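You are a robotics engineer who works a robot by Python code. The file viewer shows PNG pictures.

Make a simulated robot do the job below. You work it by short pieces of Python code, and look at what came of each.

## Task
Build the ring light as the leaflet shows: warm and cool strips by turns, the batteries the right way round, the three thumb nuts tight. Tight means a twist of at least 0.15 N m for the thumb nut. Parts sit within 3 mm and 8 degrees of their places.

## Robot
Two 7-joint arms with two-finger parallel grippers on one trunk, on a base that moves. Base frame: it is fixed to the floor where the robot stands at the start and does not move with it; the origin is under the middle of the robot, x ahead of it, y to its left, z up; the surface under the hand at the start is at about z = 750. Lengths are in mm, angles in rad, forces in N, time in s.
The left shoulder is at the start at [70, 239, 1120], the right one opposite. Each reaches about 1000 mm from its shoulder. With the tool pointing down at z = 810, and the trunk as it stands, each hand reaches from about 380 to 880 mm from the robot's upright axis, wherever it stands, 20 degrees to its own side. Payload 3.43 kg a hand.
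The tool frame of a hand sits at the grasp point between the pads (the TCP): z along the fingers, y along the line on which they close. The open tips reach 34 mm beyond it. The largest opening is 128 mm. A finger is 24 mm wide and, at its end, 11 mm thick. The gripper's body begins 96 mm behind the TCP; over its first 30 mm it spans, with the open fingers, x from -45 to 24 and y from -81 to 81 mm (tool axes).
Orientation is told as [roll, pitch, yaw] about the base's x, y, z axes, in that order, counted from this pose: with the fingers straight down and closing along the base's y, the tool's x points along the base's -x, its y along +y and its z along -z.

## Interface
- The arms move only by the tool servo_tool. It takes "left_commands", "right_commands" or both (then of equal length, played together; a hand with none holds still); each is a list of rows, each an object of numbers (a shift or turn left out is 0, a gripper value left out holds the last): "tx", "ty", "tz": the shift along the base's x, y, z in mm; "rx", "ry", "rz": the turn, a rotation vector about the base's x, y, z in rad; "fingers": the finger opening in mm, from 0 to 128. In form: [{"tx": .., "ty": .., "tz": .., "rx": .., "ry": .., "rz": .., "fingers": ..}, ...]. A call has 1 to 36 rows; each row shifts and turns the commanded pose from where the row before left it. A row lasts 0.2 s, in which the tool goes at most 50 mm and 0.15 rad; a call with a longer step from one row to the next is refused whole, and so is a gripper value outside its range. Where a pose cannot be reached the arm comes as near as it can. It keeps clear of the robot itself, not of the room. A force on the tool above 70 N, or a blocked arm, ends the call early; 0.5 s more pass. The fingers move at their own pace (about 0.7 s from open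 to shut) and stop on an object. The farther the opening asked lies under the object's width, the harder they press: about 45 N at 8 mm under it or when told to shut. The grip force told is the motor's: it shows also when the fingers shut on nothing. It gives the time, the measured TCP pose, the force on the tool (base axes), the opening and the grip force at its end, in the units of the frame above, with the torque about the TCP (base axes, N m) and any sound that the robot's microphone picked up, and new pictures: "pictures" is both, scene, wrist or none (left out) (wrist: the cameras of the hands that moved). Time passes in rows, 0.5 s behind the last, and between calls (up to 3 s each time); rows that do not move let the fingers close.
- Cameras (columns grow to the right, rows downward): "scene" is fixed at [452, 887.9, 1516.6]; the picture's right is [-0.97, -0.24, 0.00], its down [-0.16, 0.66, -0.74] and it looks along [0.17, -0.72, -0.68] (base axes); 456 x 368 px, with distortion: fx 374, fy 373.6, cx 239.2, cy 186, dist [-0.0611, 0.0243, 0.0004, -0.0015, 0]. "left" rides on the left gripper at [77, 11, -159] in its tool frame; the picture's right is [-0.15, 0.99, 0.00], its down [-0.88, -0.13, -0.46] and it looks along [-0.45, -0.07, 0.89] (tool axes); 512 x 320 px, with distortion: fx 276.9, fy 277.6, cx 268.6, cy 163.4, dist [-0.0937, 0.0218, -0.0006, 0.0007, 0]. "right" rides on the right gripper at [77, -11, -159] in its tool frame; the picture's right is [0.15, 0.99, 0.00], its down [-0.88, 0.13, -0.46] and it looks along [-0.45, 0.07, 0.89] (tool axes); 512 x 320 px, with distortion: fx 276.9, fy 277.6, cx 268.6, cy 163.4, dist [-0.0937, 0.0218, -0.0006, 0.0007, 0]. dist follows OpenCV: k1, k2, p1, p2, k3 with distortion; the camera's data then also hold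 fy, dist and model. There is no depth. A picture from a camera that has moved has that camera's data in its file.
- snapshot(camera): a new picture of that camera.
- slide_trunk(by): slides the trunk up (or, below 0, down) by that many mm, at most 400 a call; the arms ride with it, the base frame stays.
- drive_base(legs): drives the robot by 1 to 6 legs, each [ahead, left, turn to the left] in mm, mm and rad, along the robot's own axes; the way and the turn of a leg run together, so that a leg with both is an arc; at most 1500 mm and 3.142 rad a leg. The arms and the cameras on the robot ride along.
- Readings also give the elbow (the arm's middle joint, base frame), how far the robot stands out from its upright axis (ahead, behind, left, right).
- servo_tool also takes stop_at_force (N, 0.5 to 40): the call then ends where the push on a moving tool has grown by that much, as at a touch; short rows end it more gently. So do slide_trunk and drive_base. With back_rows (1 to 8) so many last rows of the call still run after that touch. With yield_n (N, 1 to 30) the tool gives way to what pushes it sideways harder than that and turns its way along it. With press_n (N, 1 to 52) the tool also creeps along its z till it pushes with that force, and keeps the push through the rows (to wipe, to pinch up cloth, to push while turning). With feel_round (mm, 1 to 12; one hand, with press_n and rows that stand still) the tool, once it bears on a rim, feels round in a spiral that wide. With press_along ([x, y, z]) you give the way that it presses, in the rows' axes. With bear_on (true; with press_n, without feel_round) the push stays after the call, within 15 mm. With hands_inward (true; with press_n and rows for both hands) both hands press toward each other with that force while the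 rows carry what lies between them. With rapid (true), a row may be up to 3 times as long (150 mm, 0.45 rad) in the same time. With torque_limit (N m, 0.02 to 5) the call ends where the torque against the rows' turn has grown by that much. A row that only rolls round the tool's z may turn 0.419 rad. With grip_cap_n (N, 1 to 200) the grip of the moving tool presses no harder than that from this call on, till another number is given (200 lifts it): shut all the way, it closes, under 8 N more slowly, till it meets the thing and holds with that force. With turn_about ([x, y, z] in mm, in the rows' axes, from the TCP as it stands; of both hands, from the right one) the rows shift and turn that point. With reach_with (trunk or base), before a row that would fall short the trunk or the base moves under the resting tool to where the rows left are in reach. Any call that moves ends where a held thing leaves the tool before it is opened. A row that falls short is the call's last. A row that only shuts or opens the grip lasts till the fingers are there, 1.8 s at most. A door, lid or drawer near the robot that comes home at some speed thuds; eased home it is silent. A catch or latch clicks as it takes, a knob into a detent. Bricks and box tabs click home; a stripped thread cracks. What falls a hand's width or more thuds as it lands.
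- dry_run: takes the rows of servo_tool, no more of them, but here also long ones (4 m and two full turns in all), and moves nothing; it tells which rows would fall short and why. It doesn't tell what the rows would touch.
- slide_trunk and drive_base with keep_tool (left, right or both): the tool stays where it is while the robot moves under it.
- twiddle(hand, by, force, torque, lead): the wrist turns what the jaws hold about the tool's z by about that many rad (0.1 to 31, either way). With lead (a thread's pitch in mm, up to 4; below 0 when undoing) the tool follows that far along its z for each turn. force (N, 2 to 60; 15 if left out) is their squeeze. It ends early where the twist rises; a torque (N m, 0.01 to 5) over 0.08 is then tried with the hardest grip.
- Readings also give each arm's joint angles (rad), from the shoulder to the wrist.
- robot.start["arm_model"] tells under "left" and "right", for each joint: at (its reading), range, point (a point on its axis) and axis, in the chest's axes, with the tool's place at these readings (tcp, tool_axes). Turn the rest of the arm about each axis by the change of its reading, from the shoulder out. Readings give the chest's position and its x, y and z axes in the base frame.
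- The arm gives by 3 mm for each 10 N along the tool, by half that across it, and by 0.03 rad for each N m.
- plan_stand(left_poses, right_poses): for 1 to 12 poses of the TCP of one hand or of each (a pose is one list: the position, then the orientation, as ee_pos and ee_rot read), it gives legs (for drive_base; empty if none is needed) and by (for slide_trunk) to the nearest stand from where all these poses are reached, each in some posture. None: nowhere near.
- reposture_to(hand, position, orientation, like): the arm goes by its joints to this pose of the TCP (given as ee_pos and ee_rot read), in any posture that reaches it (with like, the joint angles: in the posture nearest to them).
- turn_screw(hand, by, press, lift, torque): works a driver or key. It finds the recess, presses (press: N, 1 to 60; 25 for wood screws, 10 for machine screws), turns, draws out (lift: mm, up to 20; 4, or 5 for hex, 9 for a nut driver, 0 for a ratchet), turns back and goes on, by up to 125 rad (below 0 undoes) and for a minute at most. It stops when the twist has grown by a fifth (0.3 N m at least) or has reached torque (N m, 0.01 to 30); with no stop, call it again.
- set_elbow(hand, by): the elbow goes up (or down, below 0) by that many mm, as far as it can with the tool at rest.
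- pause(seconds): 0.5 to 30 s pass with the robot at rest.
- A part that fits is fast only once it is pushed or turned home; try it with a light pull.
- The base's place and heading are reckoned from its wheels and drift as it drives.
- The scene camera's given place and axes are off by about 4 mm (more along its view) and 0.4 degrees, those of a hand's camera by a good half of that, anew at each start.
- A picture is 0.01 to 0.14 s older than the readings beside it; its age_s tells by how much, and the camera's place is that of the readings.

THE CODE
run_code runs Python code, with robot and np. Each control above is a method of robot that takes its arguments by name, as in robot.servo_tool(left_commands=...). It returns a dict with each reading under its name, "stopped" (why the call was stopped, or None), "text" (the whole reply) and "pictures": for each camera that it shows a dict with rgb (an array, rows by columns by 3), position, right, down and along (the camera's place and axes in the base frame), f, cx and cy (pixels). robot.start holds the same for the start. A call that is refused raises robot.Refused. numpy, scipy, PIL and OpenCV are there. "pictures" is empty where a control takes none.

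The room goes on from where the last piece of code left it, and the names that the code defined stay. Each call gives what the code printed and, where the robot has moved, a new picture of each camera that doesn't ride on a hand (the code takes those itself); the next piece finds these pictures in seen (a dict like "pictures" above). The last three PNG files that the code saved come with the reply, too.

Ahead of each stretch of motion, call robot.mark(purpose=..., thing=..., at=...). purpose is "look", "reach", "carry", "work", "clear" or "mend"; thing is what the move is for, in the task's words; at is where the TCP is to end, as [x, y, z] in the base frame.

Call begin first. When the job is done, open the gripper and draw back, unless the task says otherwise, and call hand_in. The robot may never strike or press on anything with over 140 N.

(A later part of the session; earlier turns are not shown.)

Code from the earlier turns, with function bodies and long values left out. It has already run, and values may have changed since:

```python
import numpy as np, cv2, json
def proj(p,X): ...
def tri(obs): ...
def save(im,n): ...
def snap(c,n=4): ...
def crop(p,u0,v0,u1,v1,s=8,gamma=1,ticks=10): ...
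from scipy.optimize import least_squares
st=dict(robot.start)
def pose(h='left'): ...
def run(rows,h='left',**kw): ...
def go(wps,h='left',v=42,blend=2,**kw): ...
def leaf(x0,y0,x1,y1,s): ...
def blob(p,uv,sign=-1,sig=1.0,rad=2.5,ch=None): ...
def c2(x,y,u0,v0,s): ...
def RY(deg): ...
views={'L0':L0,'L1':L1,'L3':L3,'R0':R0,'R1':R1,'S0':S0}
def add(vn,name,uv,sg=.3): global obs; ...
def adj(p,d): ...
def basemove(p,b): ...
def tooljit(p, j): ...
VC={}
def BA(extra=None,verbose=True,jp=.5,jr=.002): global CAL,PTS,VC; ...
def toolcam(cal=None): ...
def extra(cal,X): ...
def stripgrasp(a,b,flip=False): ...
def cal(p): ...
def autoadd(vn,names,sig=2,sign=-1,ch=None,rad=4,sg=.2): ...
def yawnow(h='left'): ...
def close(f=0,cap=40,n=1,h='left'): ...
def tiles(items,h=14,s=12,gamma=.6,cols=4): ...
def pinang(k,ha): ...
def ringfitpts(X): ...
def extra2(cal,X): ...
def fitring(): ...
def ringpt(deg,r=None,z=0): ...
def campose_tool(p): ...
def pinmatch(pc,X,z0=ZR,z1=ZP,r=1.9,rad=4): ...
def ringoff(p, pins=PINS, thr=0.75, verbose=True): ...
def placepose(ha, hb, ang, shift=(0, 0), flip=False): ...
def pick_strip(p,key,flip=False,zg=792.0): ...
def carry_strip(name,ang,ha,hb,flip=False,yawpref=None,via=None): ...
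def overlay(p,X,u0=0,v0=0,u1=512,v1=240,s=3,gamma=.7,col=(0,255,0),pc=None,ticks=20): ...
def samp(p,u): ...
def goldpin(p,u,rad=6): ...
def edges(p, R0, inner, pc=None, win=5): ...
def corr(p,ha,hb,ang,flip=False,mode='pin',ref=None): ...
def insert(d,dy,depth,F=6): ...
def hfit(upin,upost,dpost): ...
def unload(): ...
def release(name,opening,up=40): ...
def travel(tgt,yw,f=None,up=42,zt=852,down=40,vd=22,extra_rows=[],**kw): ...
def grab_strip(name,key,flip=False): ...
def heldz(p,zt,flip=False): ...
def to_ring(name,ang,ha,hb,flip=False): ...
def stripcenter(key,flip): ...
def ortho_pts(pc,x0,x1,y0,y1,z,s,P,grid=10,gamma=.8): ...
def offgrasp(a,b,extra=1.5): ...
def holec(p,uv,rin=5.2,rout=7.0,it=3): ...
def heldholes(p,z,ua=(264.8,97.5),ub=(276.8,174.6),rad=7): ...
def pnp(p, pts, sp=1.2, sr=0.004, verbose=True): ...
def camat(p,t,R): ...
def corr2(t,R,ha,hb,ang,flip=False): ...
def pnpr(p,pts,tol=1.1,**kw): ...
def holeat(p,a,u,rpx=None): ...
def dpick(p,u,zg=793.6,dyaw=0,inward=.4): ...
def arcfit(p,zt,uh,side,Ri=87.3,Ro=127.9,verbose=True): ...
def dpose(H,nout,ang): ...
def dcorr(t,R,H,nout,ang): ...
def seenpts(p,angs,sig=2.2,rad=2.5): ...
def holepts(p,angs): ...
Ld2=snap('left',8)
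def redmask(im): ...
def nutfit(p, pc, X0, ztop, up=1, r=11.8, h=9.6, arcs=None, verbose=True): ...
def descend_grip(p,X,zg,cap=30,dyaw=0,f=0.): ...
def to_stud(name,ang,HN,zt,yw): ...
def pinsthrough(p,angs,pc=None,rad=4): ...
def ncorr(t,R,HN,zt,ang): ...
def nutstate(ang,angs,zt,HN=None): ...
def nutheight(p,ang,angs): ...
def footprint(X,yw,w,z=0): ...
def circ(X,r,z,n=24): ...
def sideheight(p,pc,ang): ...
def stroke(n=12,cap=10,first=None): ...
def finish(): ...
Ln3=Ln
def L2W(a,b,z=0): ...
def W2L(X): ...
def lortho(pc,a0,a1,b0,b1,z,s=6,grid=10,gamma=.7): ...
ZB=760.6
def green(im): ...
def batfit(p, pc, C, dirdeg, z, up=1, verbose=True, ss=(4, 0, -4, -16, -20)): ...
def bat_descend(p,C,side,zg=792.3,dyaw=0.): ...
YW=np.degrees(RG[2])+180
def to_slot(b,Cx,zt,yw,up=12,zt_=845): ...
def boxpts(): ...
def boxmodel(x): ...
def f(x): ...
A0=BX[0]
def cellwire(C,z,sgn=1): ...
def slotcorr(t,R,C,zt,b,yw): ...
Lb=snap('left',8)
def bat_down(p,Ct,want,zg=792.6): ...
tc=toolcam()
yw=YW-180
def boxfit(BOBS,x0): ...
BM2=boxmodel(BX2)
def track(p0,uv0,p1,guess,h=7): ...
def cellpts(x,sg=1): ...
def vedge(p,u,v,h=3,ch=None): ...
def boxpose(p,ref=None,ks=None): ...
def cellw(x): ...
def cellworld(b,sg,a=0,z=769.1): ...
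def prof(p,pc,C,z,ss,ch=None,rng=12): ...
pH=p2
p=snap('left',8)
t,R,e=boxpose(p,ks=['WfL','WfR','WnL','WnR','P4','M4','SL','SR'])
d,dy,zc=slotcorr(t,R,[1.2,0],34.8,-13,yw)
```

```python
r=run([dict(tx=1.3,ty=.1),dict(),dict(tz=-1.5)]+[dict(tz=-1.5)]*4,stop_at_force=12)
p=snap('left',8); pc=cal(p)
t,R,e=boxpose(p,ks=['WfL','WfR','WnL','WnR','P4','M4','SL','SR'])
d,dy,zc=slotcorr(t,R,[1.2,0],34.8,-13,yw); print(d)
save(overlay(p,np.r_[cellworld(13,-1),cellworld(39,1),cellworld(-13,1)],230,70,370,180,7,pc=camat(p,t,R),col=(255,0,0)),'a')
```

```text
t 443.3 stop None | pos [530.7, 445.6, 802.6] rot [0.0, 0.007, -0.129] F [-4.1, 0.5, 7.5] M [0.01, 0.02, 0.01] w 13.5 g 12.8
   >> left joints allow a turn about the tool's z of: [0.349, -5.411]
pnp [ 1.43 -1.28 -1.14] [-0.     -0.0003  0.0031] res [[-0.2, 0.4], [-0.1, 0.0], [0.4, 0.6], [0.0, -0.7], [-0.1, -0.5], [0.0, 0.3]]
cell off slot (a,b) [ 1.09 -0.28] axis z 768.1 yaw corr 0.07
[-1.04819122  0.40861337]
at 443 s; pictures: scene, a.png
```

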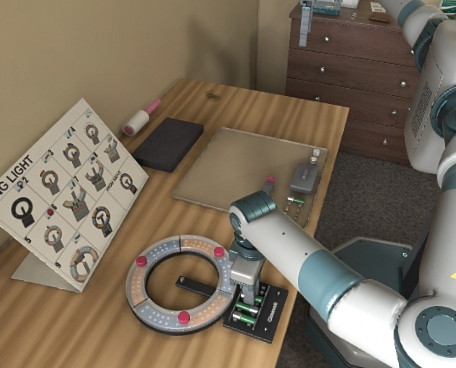

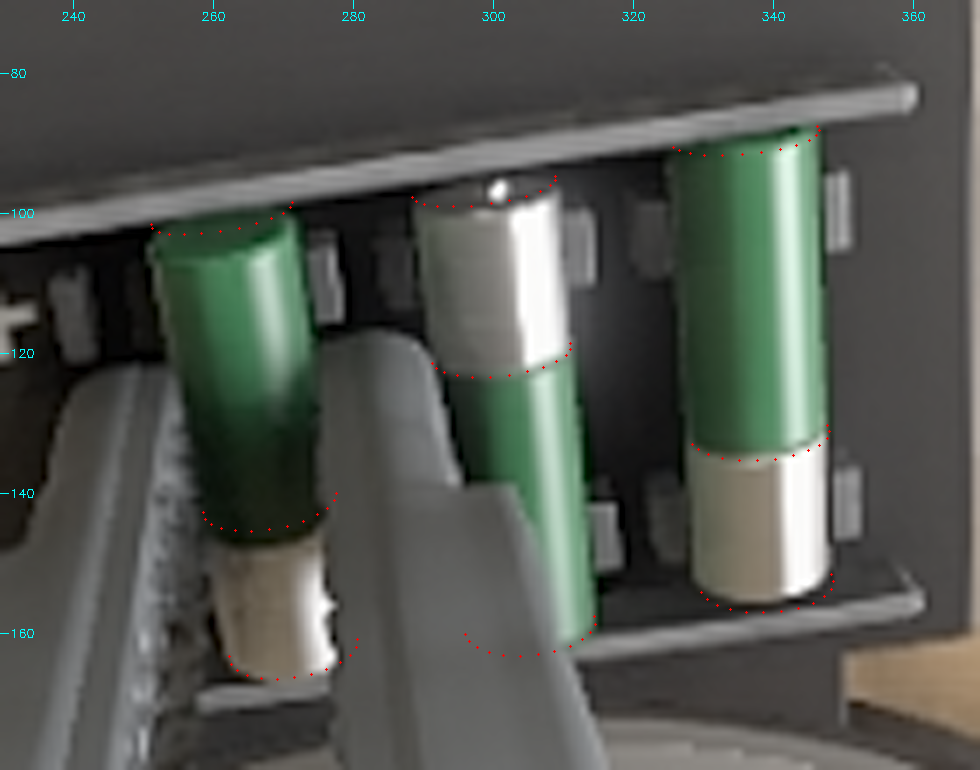

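```python
robot.mark(purpose='clear',thing='battery 3',at=list(pose()[0]+[0,0,40]))
r=run([dict(tz=2.,tx=-.7,ty=-.5,fingers=17.2),dict()])
p=snap('left',8); t,R,e=boxpose(p,ks=['WfL','WfR','WnL','WnR','P4','M4','SL','SR'])
save(overlay(p,np.r_[cellworld(13,-1),cellworld(39,1),cellworld(-13,1)],230,70,370,180,7,pc=camat(p,t,R),col=(255,0,0)),'a')
```

```text
t 443.8 stop None | pos [531.2, 445.6, 804.2] rot [0.001, 0.008, -0.126] F [-4.7, -2.2, 4.8] M [-0.02, 0.05, 0.08] w 17.5 g 0.1
   >> left joints allow a turn about the tool's z of: [0.349, -5.411]
pnp [ 1.1  -0.2  -1.25] [0.0002 0.0002 0.004 ] res [[-0.1, 0.2], [-0.1, 0.1], [0.4, 0.6], [0.0, -0.8], [-0.1, -0.4], [-0.1, 0.3]]
at 444 s; pictures: scene, a.png
```

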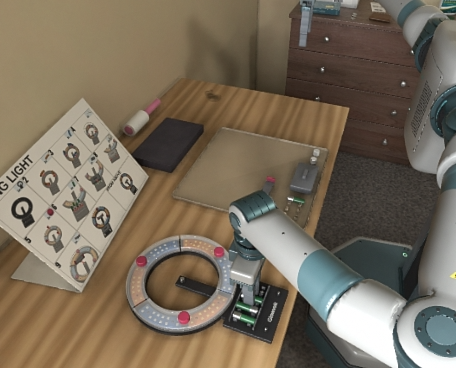

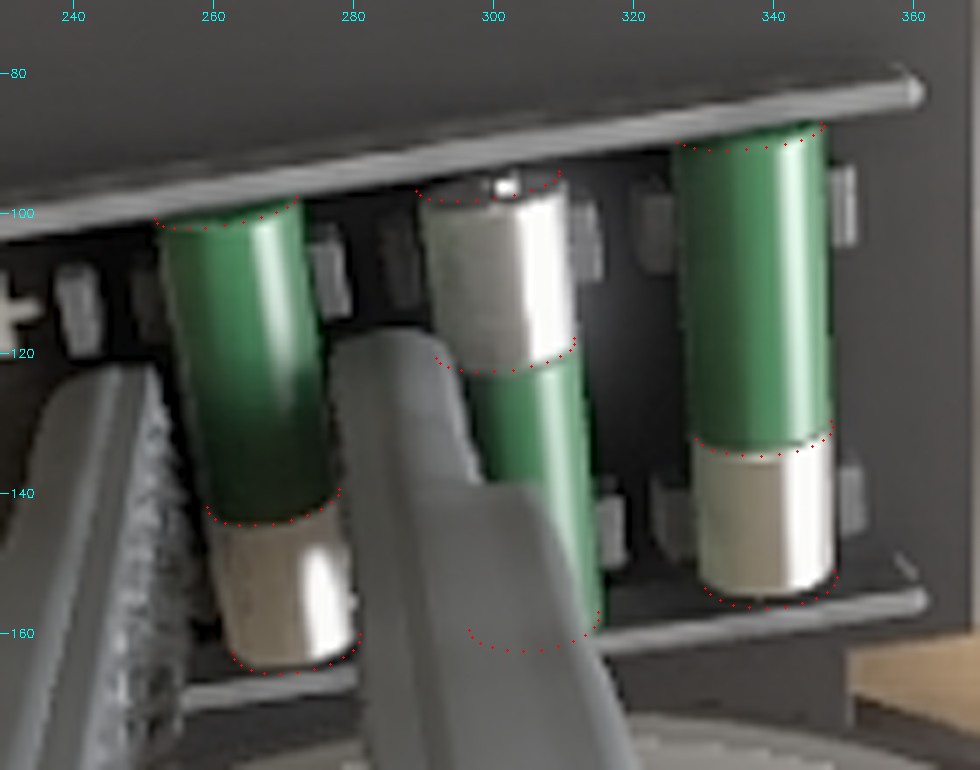

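```python
B4=np.array([474.0,100.4])
r=run([dict(tz=2.,tx=-.8,ty=-.7),dict(tz=3.),dict(tz=6.)])
p=snap('left',8); t,R,e=boxpose(p,ks=['WfL','WfR','WnL','WnR','P4','M4','SL','SR'])
save(overlay(p,np.r_[cellworld(13,-1),cellworld(39,1),cellworld(-13,1)],230,70,370,180,7,pc=camat(p,t,R),col=(255,0,0)),'b')
robot.mark(purpose='reach',thing='battery 4',at=[*B4,794.5])
r=travel([*B4,811],-5.8,up=12,zt=845,down=18,vd=14)
p=snap('left',8); pc=cal(p)
tp,TR=campose_tool(p); zt=(tp[2]+pose()[0][2])/2-ZB; print(zt)
prof(p,tc,[0,0],zt,[22,18,5,0],ch=[-1,1,0])
print([round(vedge(p,u,v,ch=ch),2) for u,v,ch in((267,140,None),)], proj(tc,[-6.4,0,zt-7.1]))
save(overlay(p,cellwire([0,0],zt,-1),200,75,340,180,7,pc=tc),'a')
```

```text
t 444.9 stop None | pos [529.4, 445.9, 813.3] rot [0.0, 0.007, -0.129] F [-0.1, 0.4, 0.5] M [0.03, -0.02, 0.02] w 17.5 g 0.0
   >> left joints allow a turn about the tool's z of: [0.349, -5.411]
pnp [ 1.53 -0.84 -0.18] [ 0.     -0.0001  0.0021] res [[-0.3, 0.3], [-0.1, 0.0], [0.3, 0.6], [-0.0, -0.7], [0.0, -0.5], [-0.0, 0.2]]
t 448.5 stop None | pos [474.3, 98.1, 810.8] rot [-0.002, 0.002, -0.102] F [0.3, -0.4, 0.7] M [-0.01, -0.04, -0.03] w 17.5 g 0.1
   >> left joints allow a turn about the tool's z of: [1.571, -4.538]
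50.398196419452574
22 -7 -6 -6 -6 -6 -6 -6 -6 -6 -6 -6 -6 -5 -3 -1 2 6 9 12 14 15 16 17 18 21 25 29 34 38 41 44 47 48 46 44 39 36 33 36 39 44 44 41 32 19 7 0 -3 -5
18 -6 -6 -6 -6 -6 -6 -5 -5 -4 -4 -3 -2 -1 0 0 3 5 8 10 11 12 13 14 17 20 24 28 33 38 41 43 45 44 43 39 35 31 30 32 35 39 39 37 27 15 2 -3 -8 -9
5 0 0 0 -2 -3 -4 -4 -4 -3 -3 -3 -3 -3 -2 0 1 4 6 8 9 10 10 11 13 15 18 21 25 28 31 33 34 33 31 29 26 24 23 24 24 23 19 13 6 2 0 -2 -2 -2
0 1 0 0 -2 -2 -3 -3 -3 -3 -3 -3 -3 -3 -2 0 1 4 7 9 10 10 11 12 13 15 17 20 23 26 29 31 31 31 30 28 27 26 26 25 23 19 12 6 1 -1 -2 -2 -2 -2
[np.float64(137.6)] [268.13142367 139.48777968]
at 448 s; pictures: scene, b.png, a.png
```

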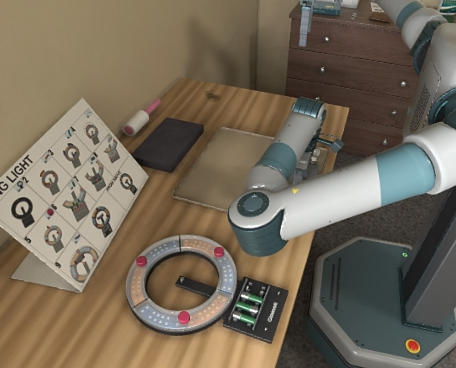

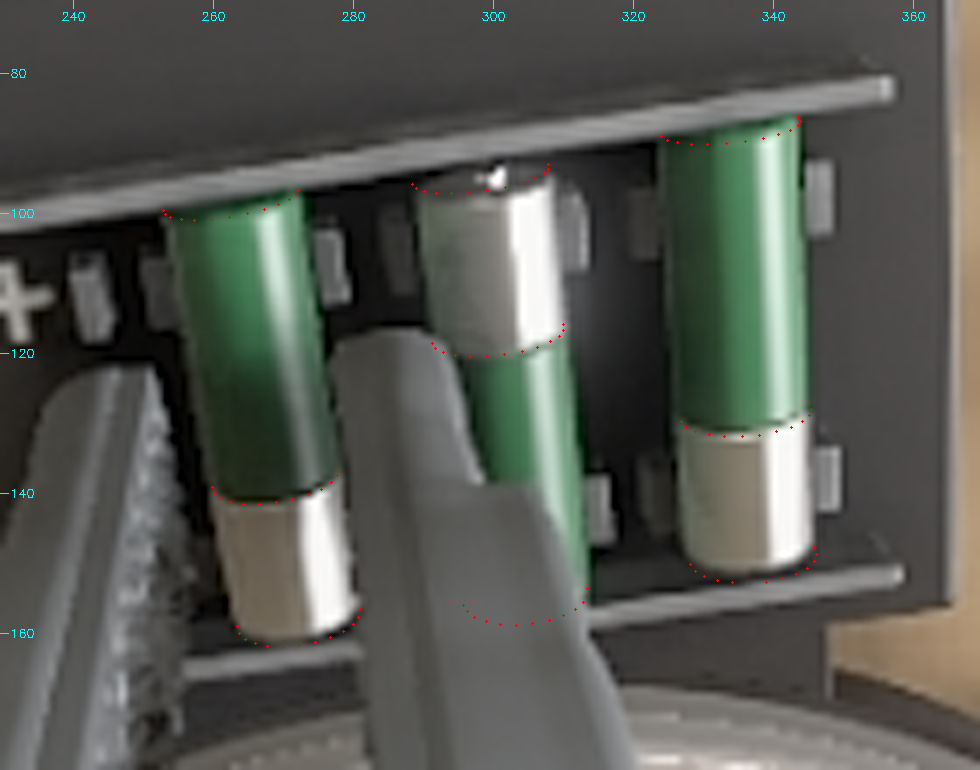

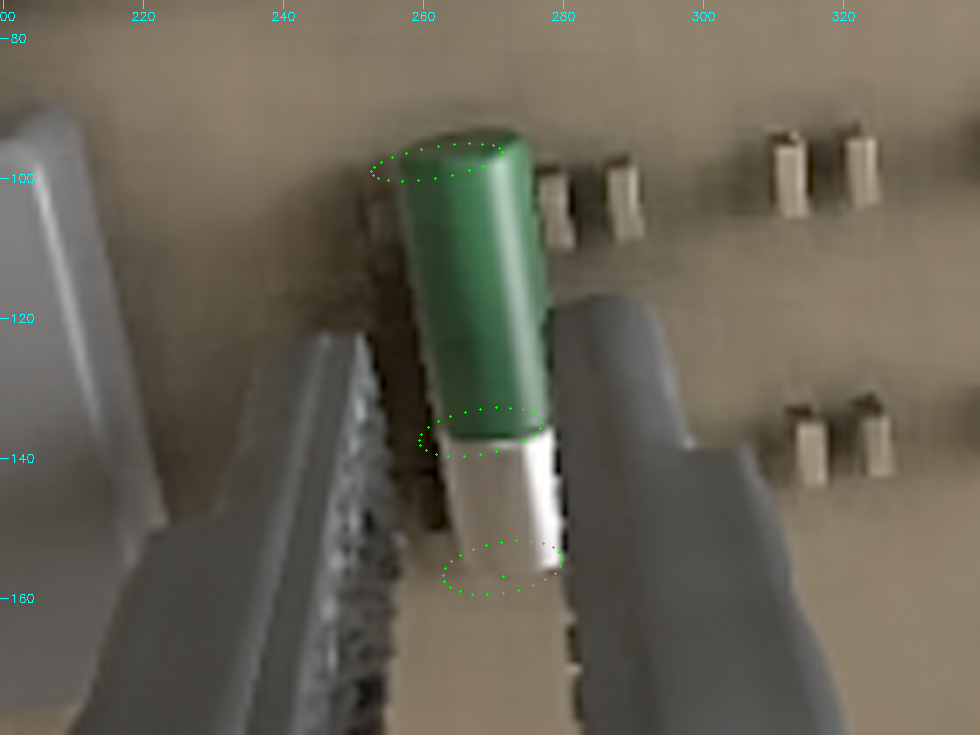

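```python
p,zt=bat_down(p,[1.5,2.7],[0,0],zg=793.5)
prof(p,tc,[0,0],zt,[22,18],ch=[-1,1,0])
print([round(vedge(p,u,v,ch=ch),2) for u,v,ch in((267,147,None),)], proj(tc,[-6.4,0,zt-7.1]))
save(overlay(p,cellwire([0,0],zt,-1),220,85,300,180,10,pc=tc),'a')
```

```text
pick [-1.23  2.83] -17.5
t 449.8 stop None | pos [472.9, 103.0, 795.7] rot [-0.003, 0.002, -0.102] F [-0.2, -0.2, 5.1] M [-0.03, 0.0, -0.06] w 17.8 g 0.3
   >> left joints allow a turn about the tool's z of: [1.571, -4.538]
axis in tool z 35.1
22 -6 -6 -6 -6 -6 -4 -1 2 6 9 11 13 14 15 16 16 18 19 21 22 23 25 28 31 34 35 35 34 31 27 26 27 31 32 29 20 10 0 -4 -6 -7 -7 -7 -7 -7 -8 -8 -8 -8
18 -3 -2 -2 -2 -1 0 2 4 6 9 11 13 14 15 17 20 24 27 31 35 38 41 42 42 41 38 34 30 27 25 26 29 31 31 27 18 9 0 -4 -6 -6 -6 -5 -4 -3 -2 -2 -2 -3
[np.float64(149.5)] [268.10950808 147.40498033]
at 450 s; pictures: scene, a.png
```

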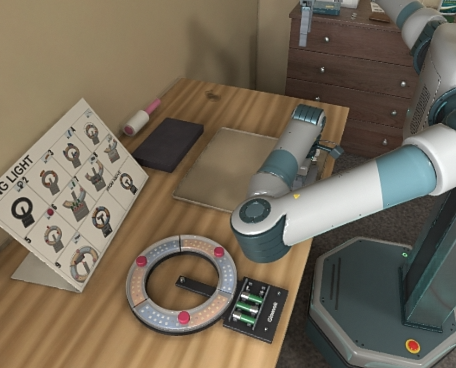

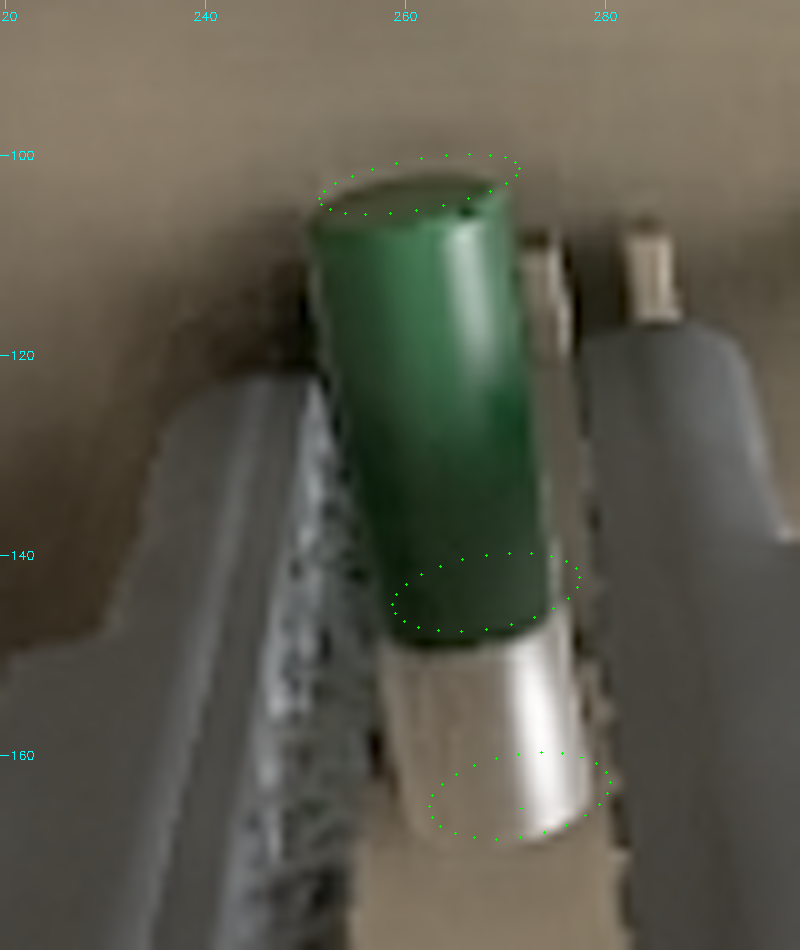

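```python
r=run([dict(fingers=0.,ty=-1.,tz=-.5)],grip_cap_n=15)
p=snap('left',6); zt=(campose_tool(p)[0][2]+pose()[0][2])/2-ZB; print(zt)
if 12.8<st['left_grip_width']<14.5:
    robot.mark(purpose='carry',thing='battery 4',at=list(L2W(A0,-39,802.5)))
    r=run([dict(tz=5.),dict(tz=9.),dict(tz=13.)])
p2=snap('left',8)
for q_ in(pH,p2): print([round(vedge(q_,u,v,ch=ch),2) for u,v,ch in((262,v1,[-1,2,-1]) ,(267,v2,None))] if (v1:=105) and (v2:=148) else 0)
save(np.hstack([overlay(q_,cellwire([-1.2,0],34.8,-1),235,85,295,180,9,pc=tc) for q_ in(p,p2)]),'a')
```

```text
t 450.8 stop None | pos [473.3, 101.0, 795.4] rot [0.001, 0.0, -0.104] F [-2.5, 0.1, 7.7] M [-0.08, 0.19, -0.01] w 13.3 g 12.4
   >> left joints allow a turn about the tool's z of: [1.571, -4.538]
34.299139850896495
t 451.9 stop None | pos [473.5, 100.0, 819.8] rot [0.002, -0.004, -0.103] F [0.6, 0.0, 0.1] M [-0.02, 0.0, 0.03] w 13.2 g 12.5
   >> left joints allow a turn about the tool's z of: [1.571, -4.363]
[np.float64(103.15), np.float64(146.55)]
[np.float64(106.25), np.float64(149.4)]
at 452 s; pictures: scene, a.png
```

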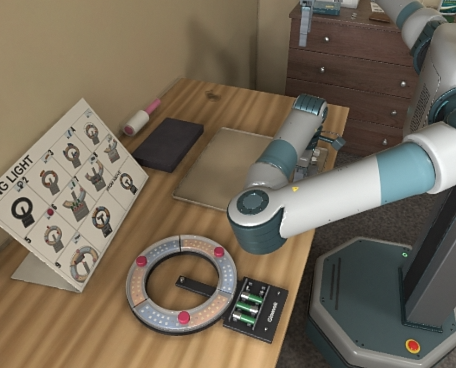

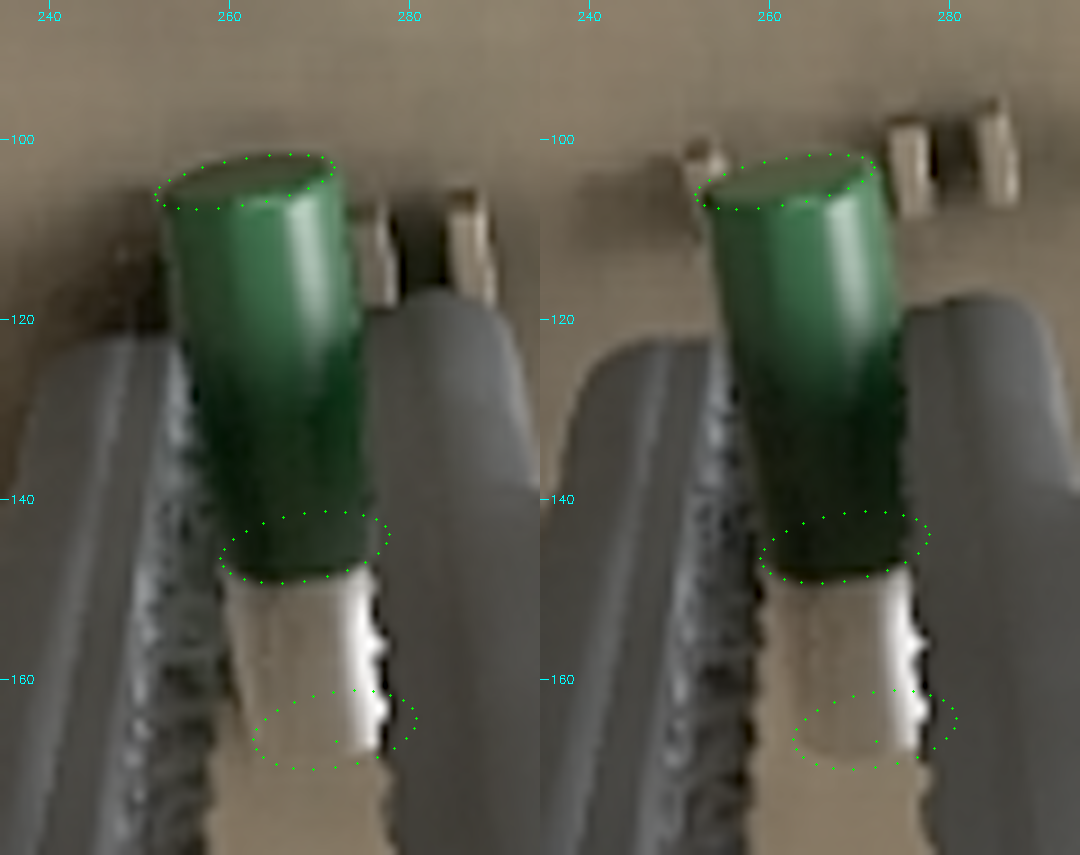

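```python
pH=p2
r=to_slot(-39,-1.0+.4,36.,YW)
p=snap('left',8); pc=cal(p)
print([round(vedge(p,u,v,ch=ch),2) for u,v,ch in((262,105,[-1,2,-1]) ,(267,148,None))])
print({k:proj(pc,v).round(1).tolist() for k,v in BM2.items()})
save(overlay(p,list(BM2.values()),100,40,360,240,4),'a')
```

```text
t 458.0 stop None | pos [526.5, 420.3, 819.1] rot [-0.009, 0.006, 3.022] F [-0.6, 0.6, -0.2] M [0.03, -0.01, 0.01] w 13.2 g 12.9
   >> left joints allow a turn about the tool's z of: [3.665, -2.269]
[np.float64(106.65), np.float64(149.5)]
{'WfL': [144.8, 113.7], 'WfR': [286.4, 92.2], 'WnL': [165.9, 174.7], 'WnR': [294.1, 158.5], 'P1': [172.4, 119.6], 'M1': [182.5, 152.7], 'P2': [212.5, 152.0], 'M2': [202.2, 111.4], 'P3': [234.7, 110.3], 'M3': [241.7, 144.8], 'P4': [272.9, 144.0], 'M4': [266.6, 102.0], 'SL': [185.0, 197.5], 'SR': [286.4, 185.7]}
at 458 s; pictures: scene, a.png
```

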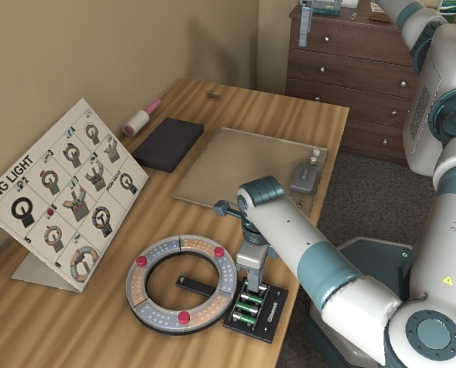

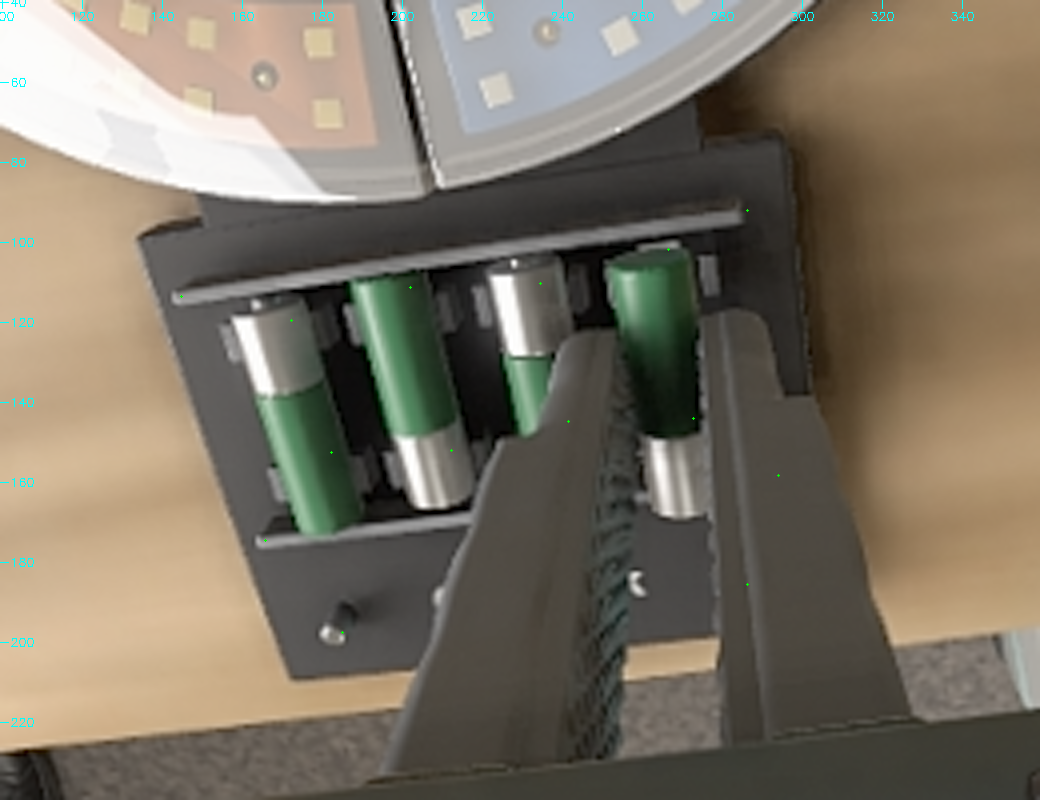

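```python
ks=['WfL','WfR','WnL','SL']
save(tiles([(p,proj(pc,BM2[k])+[-1.5,0]) for k in ks],h=10,s=14),'a')
```

```text
at 458 s; pictures: a.png
```

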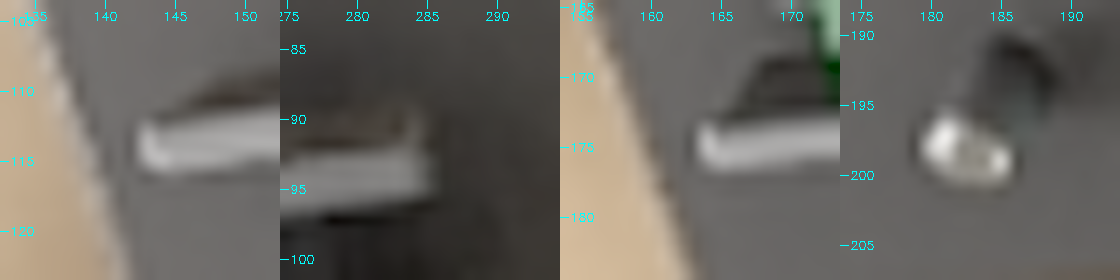

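```python
obs4=dict(WfL=(142.6,113.8),WfR=(285.3,93.7),WnL=(163.5,174.9),SL=(182.6,198.3))
t,R,e=pnpr(p,[(BM2[k],np.array(v),.4) for k,v in obs4.items()],tol=2)
d,dy,zc=slotcorr(t,R,[-1.1,0],34.6,-39,YW); print(d)
REF4=(p,obs4)
wall=[L2W(A0+sg*o,b,772.3) for sg in(1,-1) for o in(25.8,28.6) for b in np.arange(-54,56,3)]
save(overlay(p,np.r_[cellworld(13,-1),cellworld(39,1),cellworld(-13,1),cellworld(-39,-1,0,zc),wall],135,80,305,190,6,pc=camat(p,t,R),col=(255,0,0)),'a')
```

```text
pnp [ 0.11 -1.28 -1.21] [-0.0005 -0.      0.0071] res [[0.1, 0.1], [-0.2, -0.4], [0.1, 0.3], [0.2, -0.1]]
cell off slot (a,b) [-0.9   1.08] axis z 783.0 yaw corr -0.73
[ 0.75469572 -1.18409172]
at 458 s; pictures: a.png
```

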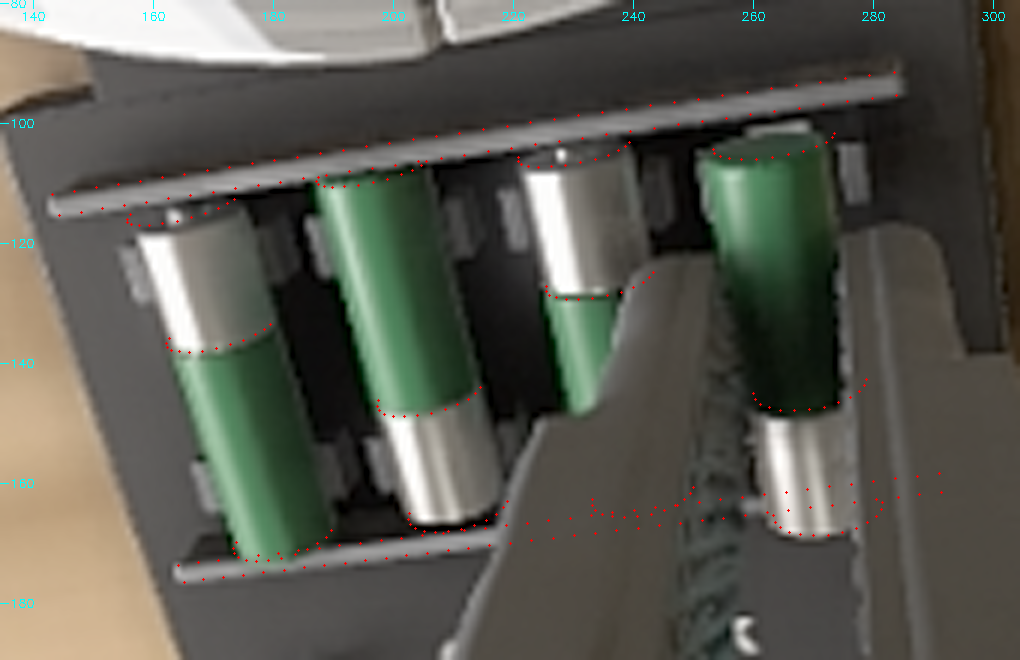

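```python
r=run([dict(tx=.15,ty=-1.2,tz=-1.2,rz=-.011),dict(tz=-1.3)])
p=snap('left',8); t,R,e=boxpose(p,ref=REF4)
d,dy,zc=slotcorr(t,R,[-1.1,0],34.6,-39,YW); print(d)
```

```text
t 458.7 stop None | pos [526.9, 419.6, 816.1] rot [-0.009, 0.004, 3.015] F [-1.2, -0.4, 0.1] M [0.01, -0.02, 0.02] w 13.2 g 12.6
   >> left joints allow a turn about the tool's z of: [3.665, -2.269]
pnp [ 0.35 -0.37 -0.09] [ 0.0013 -0.0005  0.0075] res [[-0.0, 0.2], [-0.1, -0.4], [0.1, 0.4], [0.2, -0.2]]
cell off slot (a,b) [-0.69 -0.18] axis z 780.1 yaw corr -0.17
[0.71038086 0.09627364]
at 459 s; pictures: scene
```

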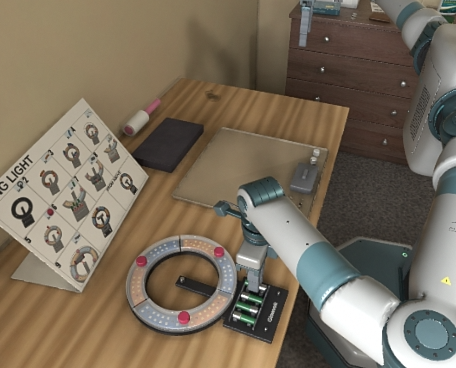

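```python
r=insert(np.array([.2,0.]),0,780.1-769.1+2.5,6)
p=snap('left',8); t,R,e=boxpose(p,ref=REF4)
d,dy,zc=slotcorr(t,R,[-1.1,0],34.6,-39,YW); print(d)
print([round(vedge(p,u,v,ch=ch),2) for u,v,ch in((262,105,[-1,2,-1]) ,(267,148,None))])
save(overlay(p,np.r_[cellworld(13,-1),cellworld(39,1),cellworld(-13,1),cellworld(-39,-1)],135,80,305,190,6,pc=camat(p,t,R),col=(255,0,0)),'a')
```

```text
t 460.2 stop None | pos [525.1, 419.0, 803.1] rot [-0.009, 0.006, 3.015] F [0.6, 1.8, 2.2] M [0.05, 0.07, 0.01] w 13.2 g 12.1
   >> left joints allow a turn about the tool's z of: [3.665, -2.269]
pnp [ 0.16 -0.32 -1.26] [-0.     -0.0007  0.0081] res [[0.0, 0.2], [-0.3, -0.3], [0.0, 0.2], [0.3, -0.1]]
cell off slot (a,b) [ 0.05 -0.2 ] axis z 768.3 yaw corr -0.26
[-0.02116382  0.19936107]
[np.float64(106.45), np.float64(149.55)]
at 460 s; pictures: scene, a.png
```

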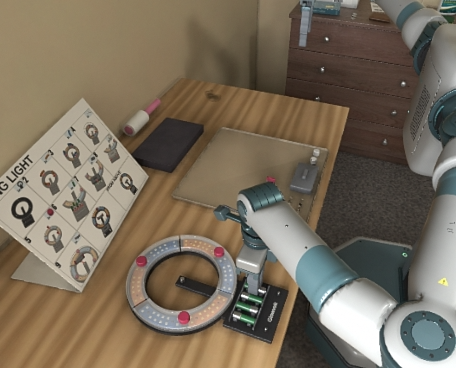

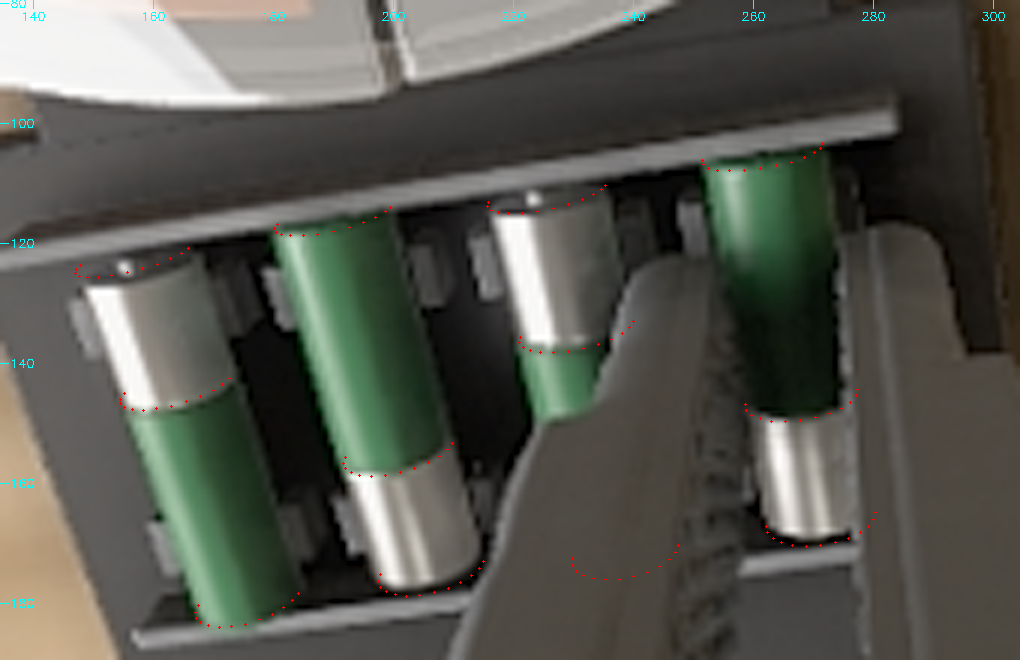

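```python
robot.mark(purpose='clear',thing='battery 4',at=list(pose()[0]+[0,0,40]))
r=run([dict(tz=.8,ty=-.7,fingers=17.),dict()])
p=snap('left',8); t,R,e=boxpose(p,ref=REF4)
save(overlay(p,np.r_[cellworld(13,-1),cellworld(39,1),cellworld(-13,1),cellworld(-39,-1)],135,80,305,190,6,pc=camat(p,t,R),col=(255,0,0)),'a')
print(list(VC),list(views))
for nm_,q_ in list(VC.items())+[('Ln3',cal(Ln3)),('Ld2',cal(Ld2)),('Lb',cal(Lb)),('pH',cal(pH))]:
    print(nm_,np.round(q_['position']),proj(q_,[462,-2,775]).round(),proj(q_,[440,-118,768]).round(),proj(q_,[566,90,775]).round())
```

```text
t 460.6 stop None | pos [527.6, 418.0, 803.0] rot [-0.007, -0.003, 3.006] F [-0.5, 2.2, 3.5] M [-0.01, 0.02, 0.0] w 17.4 g 0.0
   >> left joints allow a turn about the tool's z of: [3.665, -2.269]
pnp [ 0.51 -0.02 -0.52] [ 0.001  -0.0005  0.0077] res [[-0.0, 0.1], [-0.2, -0.3], [0.1, 0.3], [0.3, -0.1]]
['L0', 'L1', 'L12', 'L13', 'L3', 'L4', 'L5', 'L6', 'R0', 'R1', 'S0'] ['L0', 'L1', 'L3', 'R0', 'R1', 'S0', 'L4', 'L5', 'L6', 'L7', 'L10', 'L12', 'L13', 'L14', 'L15', 'L16']
L0 [ 355.  311. 1189.] [ 91. 131.] [ 29. 127.] [162. 178.]
L1 [ 439.  311. 1190.] [70. 80.] [ 4. 79.] [147. 134.]
L12 [589. -88. 961.] [29. 24.] [132. 171.] [ -77. -469.]
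L13 [669. 131. 970.] [ 99. 243.] [140. 313.] [151. 127.]
L3 [ 638. -201. 1041.] [459. 172.] [483.  64.] [375. 248.]
L4 [ 639. -202.  964.] [514. 215.] [557.  80.] [403. 302.]
L5 [ 641. -201.  946.] [532. 226.] [585.  82.] [412. 315.]
L6 [ 813.  404. 1003.] [ 381832. -330381.] [ 4.91908167e+08 -4.82921051e+08] [ 12624. -12466.]
R0 [ 436. -122. 1253.] [339.  54.] [271.  28.] [374. 122.]
R1 [ 518. -122. 1254.] [352.  -1.] [280. -30.] [388.  76.]
S0 [ 451.  889. 1518.] [304. 175.] [315. 155.] [265. 189.]
Ln3 [591. -59. 978.] [238. 198.] [369. 189.] [ 89. 109.]
Ld2 [694. -19. 973.] [637. -40.] [1271. -901.] [461. 134.]
Lb [549. 131. 963.] [476. 108.] [617.  98.] [328. -22.]
pH [401. 120. 975.] [140. 148.] [ 18. 153.] [281. 225.]
at 461 s; pictures: scene, a.png
```

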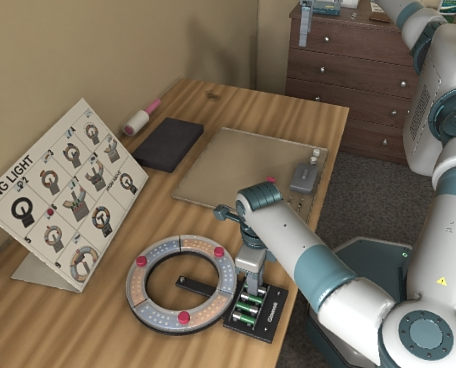

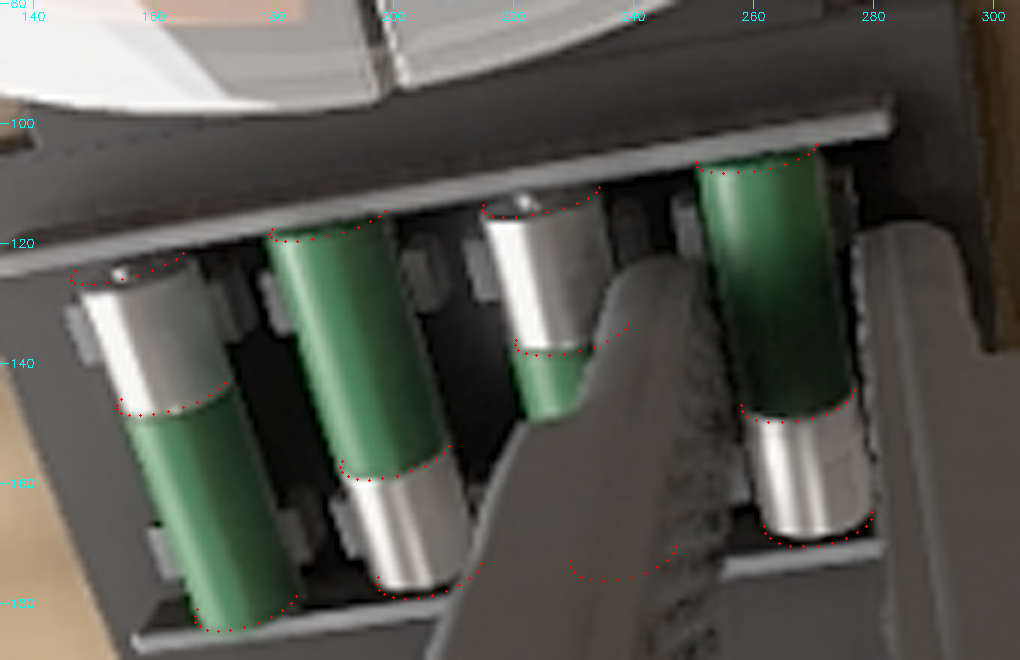

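```python
LV={'pH':cal(pH),'Lb':cal(Lb),'Ln3':cal(Ln3),'L3':VC['L3'],'L13':VC['L13']}
save(crop(pH,0,70,240,230,5,.7,ticks=10),'a')
save(crop(Ln3,120,120,420,280,4,.7,ticks=10),'b')
save(crop(Lb,340,40,512,200,6,.7,ticks=10),'c')
```

```text
at 461 s; pictures: a.png, b.png, c.png
```

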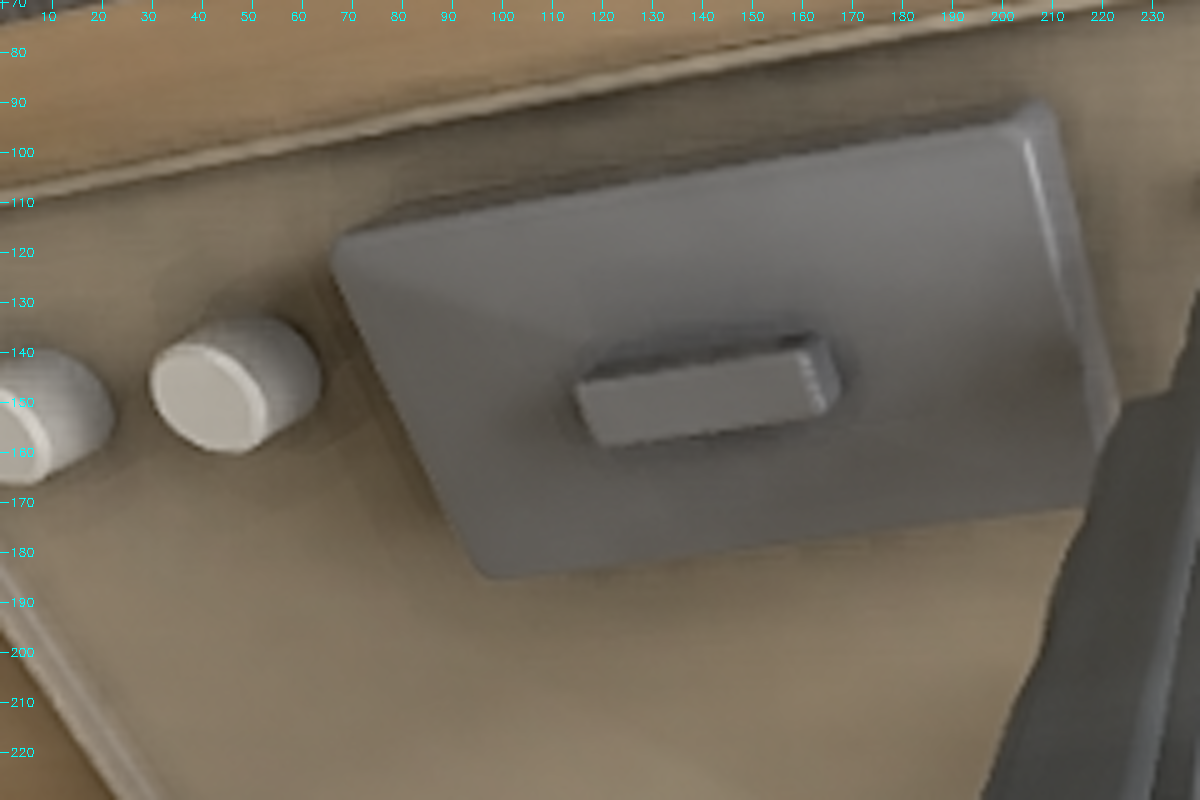

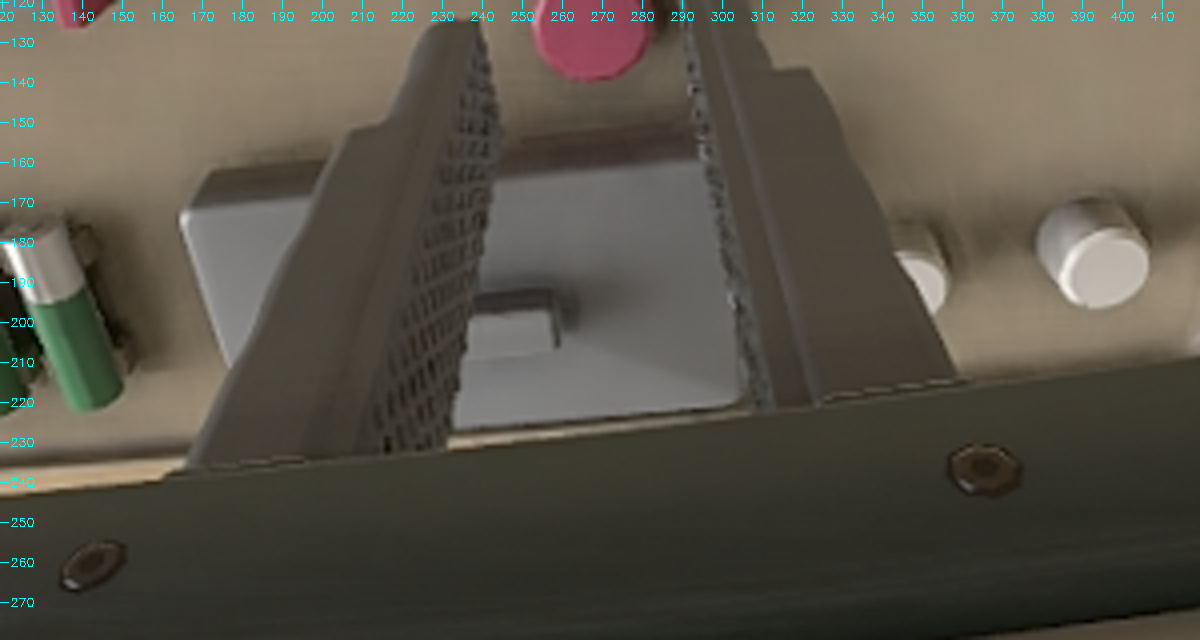

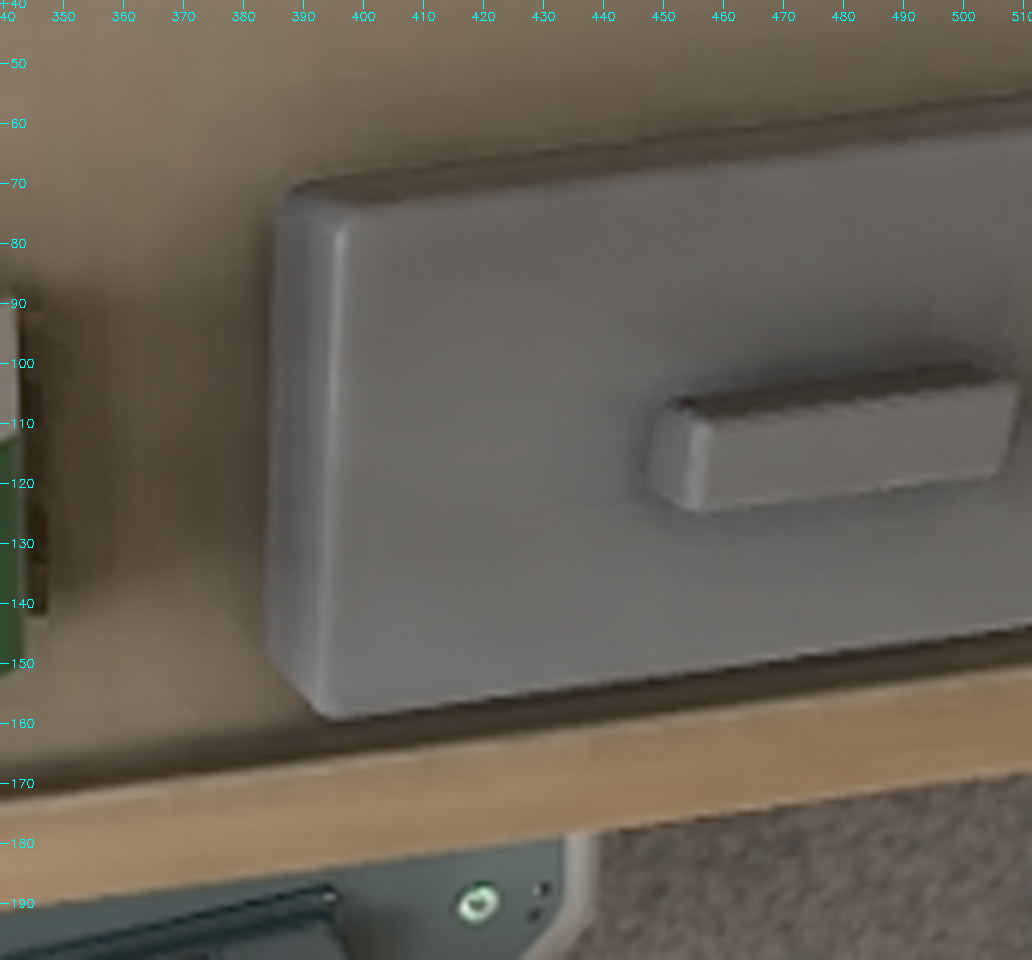

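```python
def lidpt(x,key):
    cx,cy,th,W,L,zt,hw,hl,zh,zb=x; k,sx,sy=key
    w,l,z={'t':(W,L,zt),'b':(W,L,zb),'h':(hw,hl,zh),'g':(hw,hl,zt)}[k]
    c,s=np.cos(np.radians(th)),np.sin(np.radians(th)); return np.array([cx+c*sx*w-s*sy*l,cy+s*sx*w+c*sy*l,z])
LO={'pH':{('t',-1,-1):(64.5,117.2),('t',-1,1):(205,92.8),('t',1,-1):(96.5,185.6),('h',-1,-1):(114,146.2),('h',-1,1):(161.5,139),('h',1,-1):(119.7,159),('h',1,1):(164.7,152.6),('b',-1,1):(210,88.8)},
    'Lb':{('t',1,1):(396,74.5),('t',-1,1):(393.5,160),('b',1,1):(386,70.5),('b',-1,1):(383.5,149.5),('h',1,1):(456,109.3),('h',-1,1):(454.6,125),('h',1,-1):(509.5,102.8),('h',-1,-1):(505.7,118.5)},
    'Ln3':{('t',1,1):(164.3,172),('b',1,1):(172,162),('t',-1,-1):(307,220),('h',1,-1):(257.5,196.5),('h',-1,-1):(259,206.7)}}
def fl(x,ret=False):
    o=[]
    for i,k in enumerate(LO):
        q_=dict(LV[k]); q_['position']=q_['position']+x[10+3*i:13+3*i]
        e=proj(q_,[lidpt(x[:10],n) for n in LO[k]])-np.array(list(LO[k].values())); o+=[e.ravel()/.6,x[10+3*i:13+3*i]/1.2]
        if ret: print(k,x[10+3*i:13+3*i].round(1),e.round(1).tolist())
    return np.concatenate(o+[[(x[9]-753.7)/.7]])
s_=least_squares(fl,np.r_[462,-2,-5.8,33,60,775,5,19,785,754,np.zeros(9)]); LX=s_.x[:10]; print(LX.round(2)); fl(s_.x,True)
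print(tri([(LV['pH'],(41.3,149.2)),(LV['Ln3'],(346,191))]), tri([(LV['pH'],(-1,156.5)),(LV['Ln3'],(395.5,186.3))]))
```

```text
[460.78  -0.16  -6.35  32.37  58.82 772.39   5.65  19.31 782.57 753.47]
pH [-0.3 -1.7  1. ] [[-0.5, 0.1], [-0.1, 0.7], [0.0, 0.3], [0.6, -0.1], [-0.8, 0.2], [0.3, -0.1], [0.4, -0.1], [-0.3, -0.9]]
Lb [ 0.3  0.6 -0.2] [[0.5, 0.3], [-1.1, -0.4], [-0.0, 0.0], [0.1, 0.2], [0.5, 0.2], [-0.3, -0.0], [-0.1, -0.1], [0.2, -0.3]]
Ln3 [-0.1  1.1 -0.1] [[0.2, 0.0], [-0.7, 0.0], [-1.3, -0.2], [0.6, -0.2], [0.8, 0.4]]
(array([442.12391493, -96.65857199, 766.19138631]), [[-1.3, -0.2], [-0.8, -0.7]]) (array([ 437.40543611, -141.49598351,  767.04312546]), [[-1.6, -0.1], [-1.0, -0.8]])
at 461 s; pictures: none, as the robot has not moved
```

```python
r=run([dict(tz=2.,ty=-.6),dict(tz=3.),dict(tz=6.)])
p=snap('left',8); t,R,e=boxpose(p,ref=REF4); PB4=camat(p,t,R)
save(overlay(p,np.r_[cellworld(13,-1),cellworld(39,1),cellworld(-13,1),cellworld(-39,-1)],125,65,315,215,5,pc=PB4,col=(255,0,0)),'b')
robot.mark(purpose='reach',thing='battery lid',at=[460.8,-.2,808])
r=travel([460.8,-.2,828],83.65,f=30,up=12,zt=850,down=14,vd=14)
p=snap('left',8); pc=cal(p)
def lidwire(x):
    P=[]
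    for k in'tbh':
        c=[lidpt(x,(k,a,b)) for a,b in((1,1),(1,-1),(-1,-1),(-1,1),(1,1))]
        for i in range(4): P+=list(np.linspace(c[i],c[i+1],max(3,int(np.linalg.norm(c[i]-c[i+1])/4))))
    return np.array(P)
save(overlay(p,lidwire(LX),170,30,370,220,5),'a')
```

```text
t 461.6 stop None | pos [527.1, 416.2, 812.2] rot [-0.005, -0.003, 3.006] F [0.2, 0.1, -0.4] M [-0.01, -0.02, 0.01] w 17.5 g 0.1
   >> left joints allow a turn about the tool's z of: [3.665, -2.269]
pnp [ 1.45  0.08 -0.8 ] [ 0.0008 -0.0013  0.0063] res [[0.0, 0.2], [-0.2, -0.4], [0.0, 0.2], [0.1, -0.2]]
t 465.3 stop None | pos [460.4, -0.1, 828.3] rot [0.001, 0.005, 1.468] F [0.4, -0.2, 0.4] M [0.01, 0.0, 0.02] w 29.6 g 0.1
   >> left joints allow a turn about the tool's z of: [3.316, -2.618]
at 465 s; pictures: scene, b.png, a.png
```

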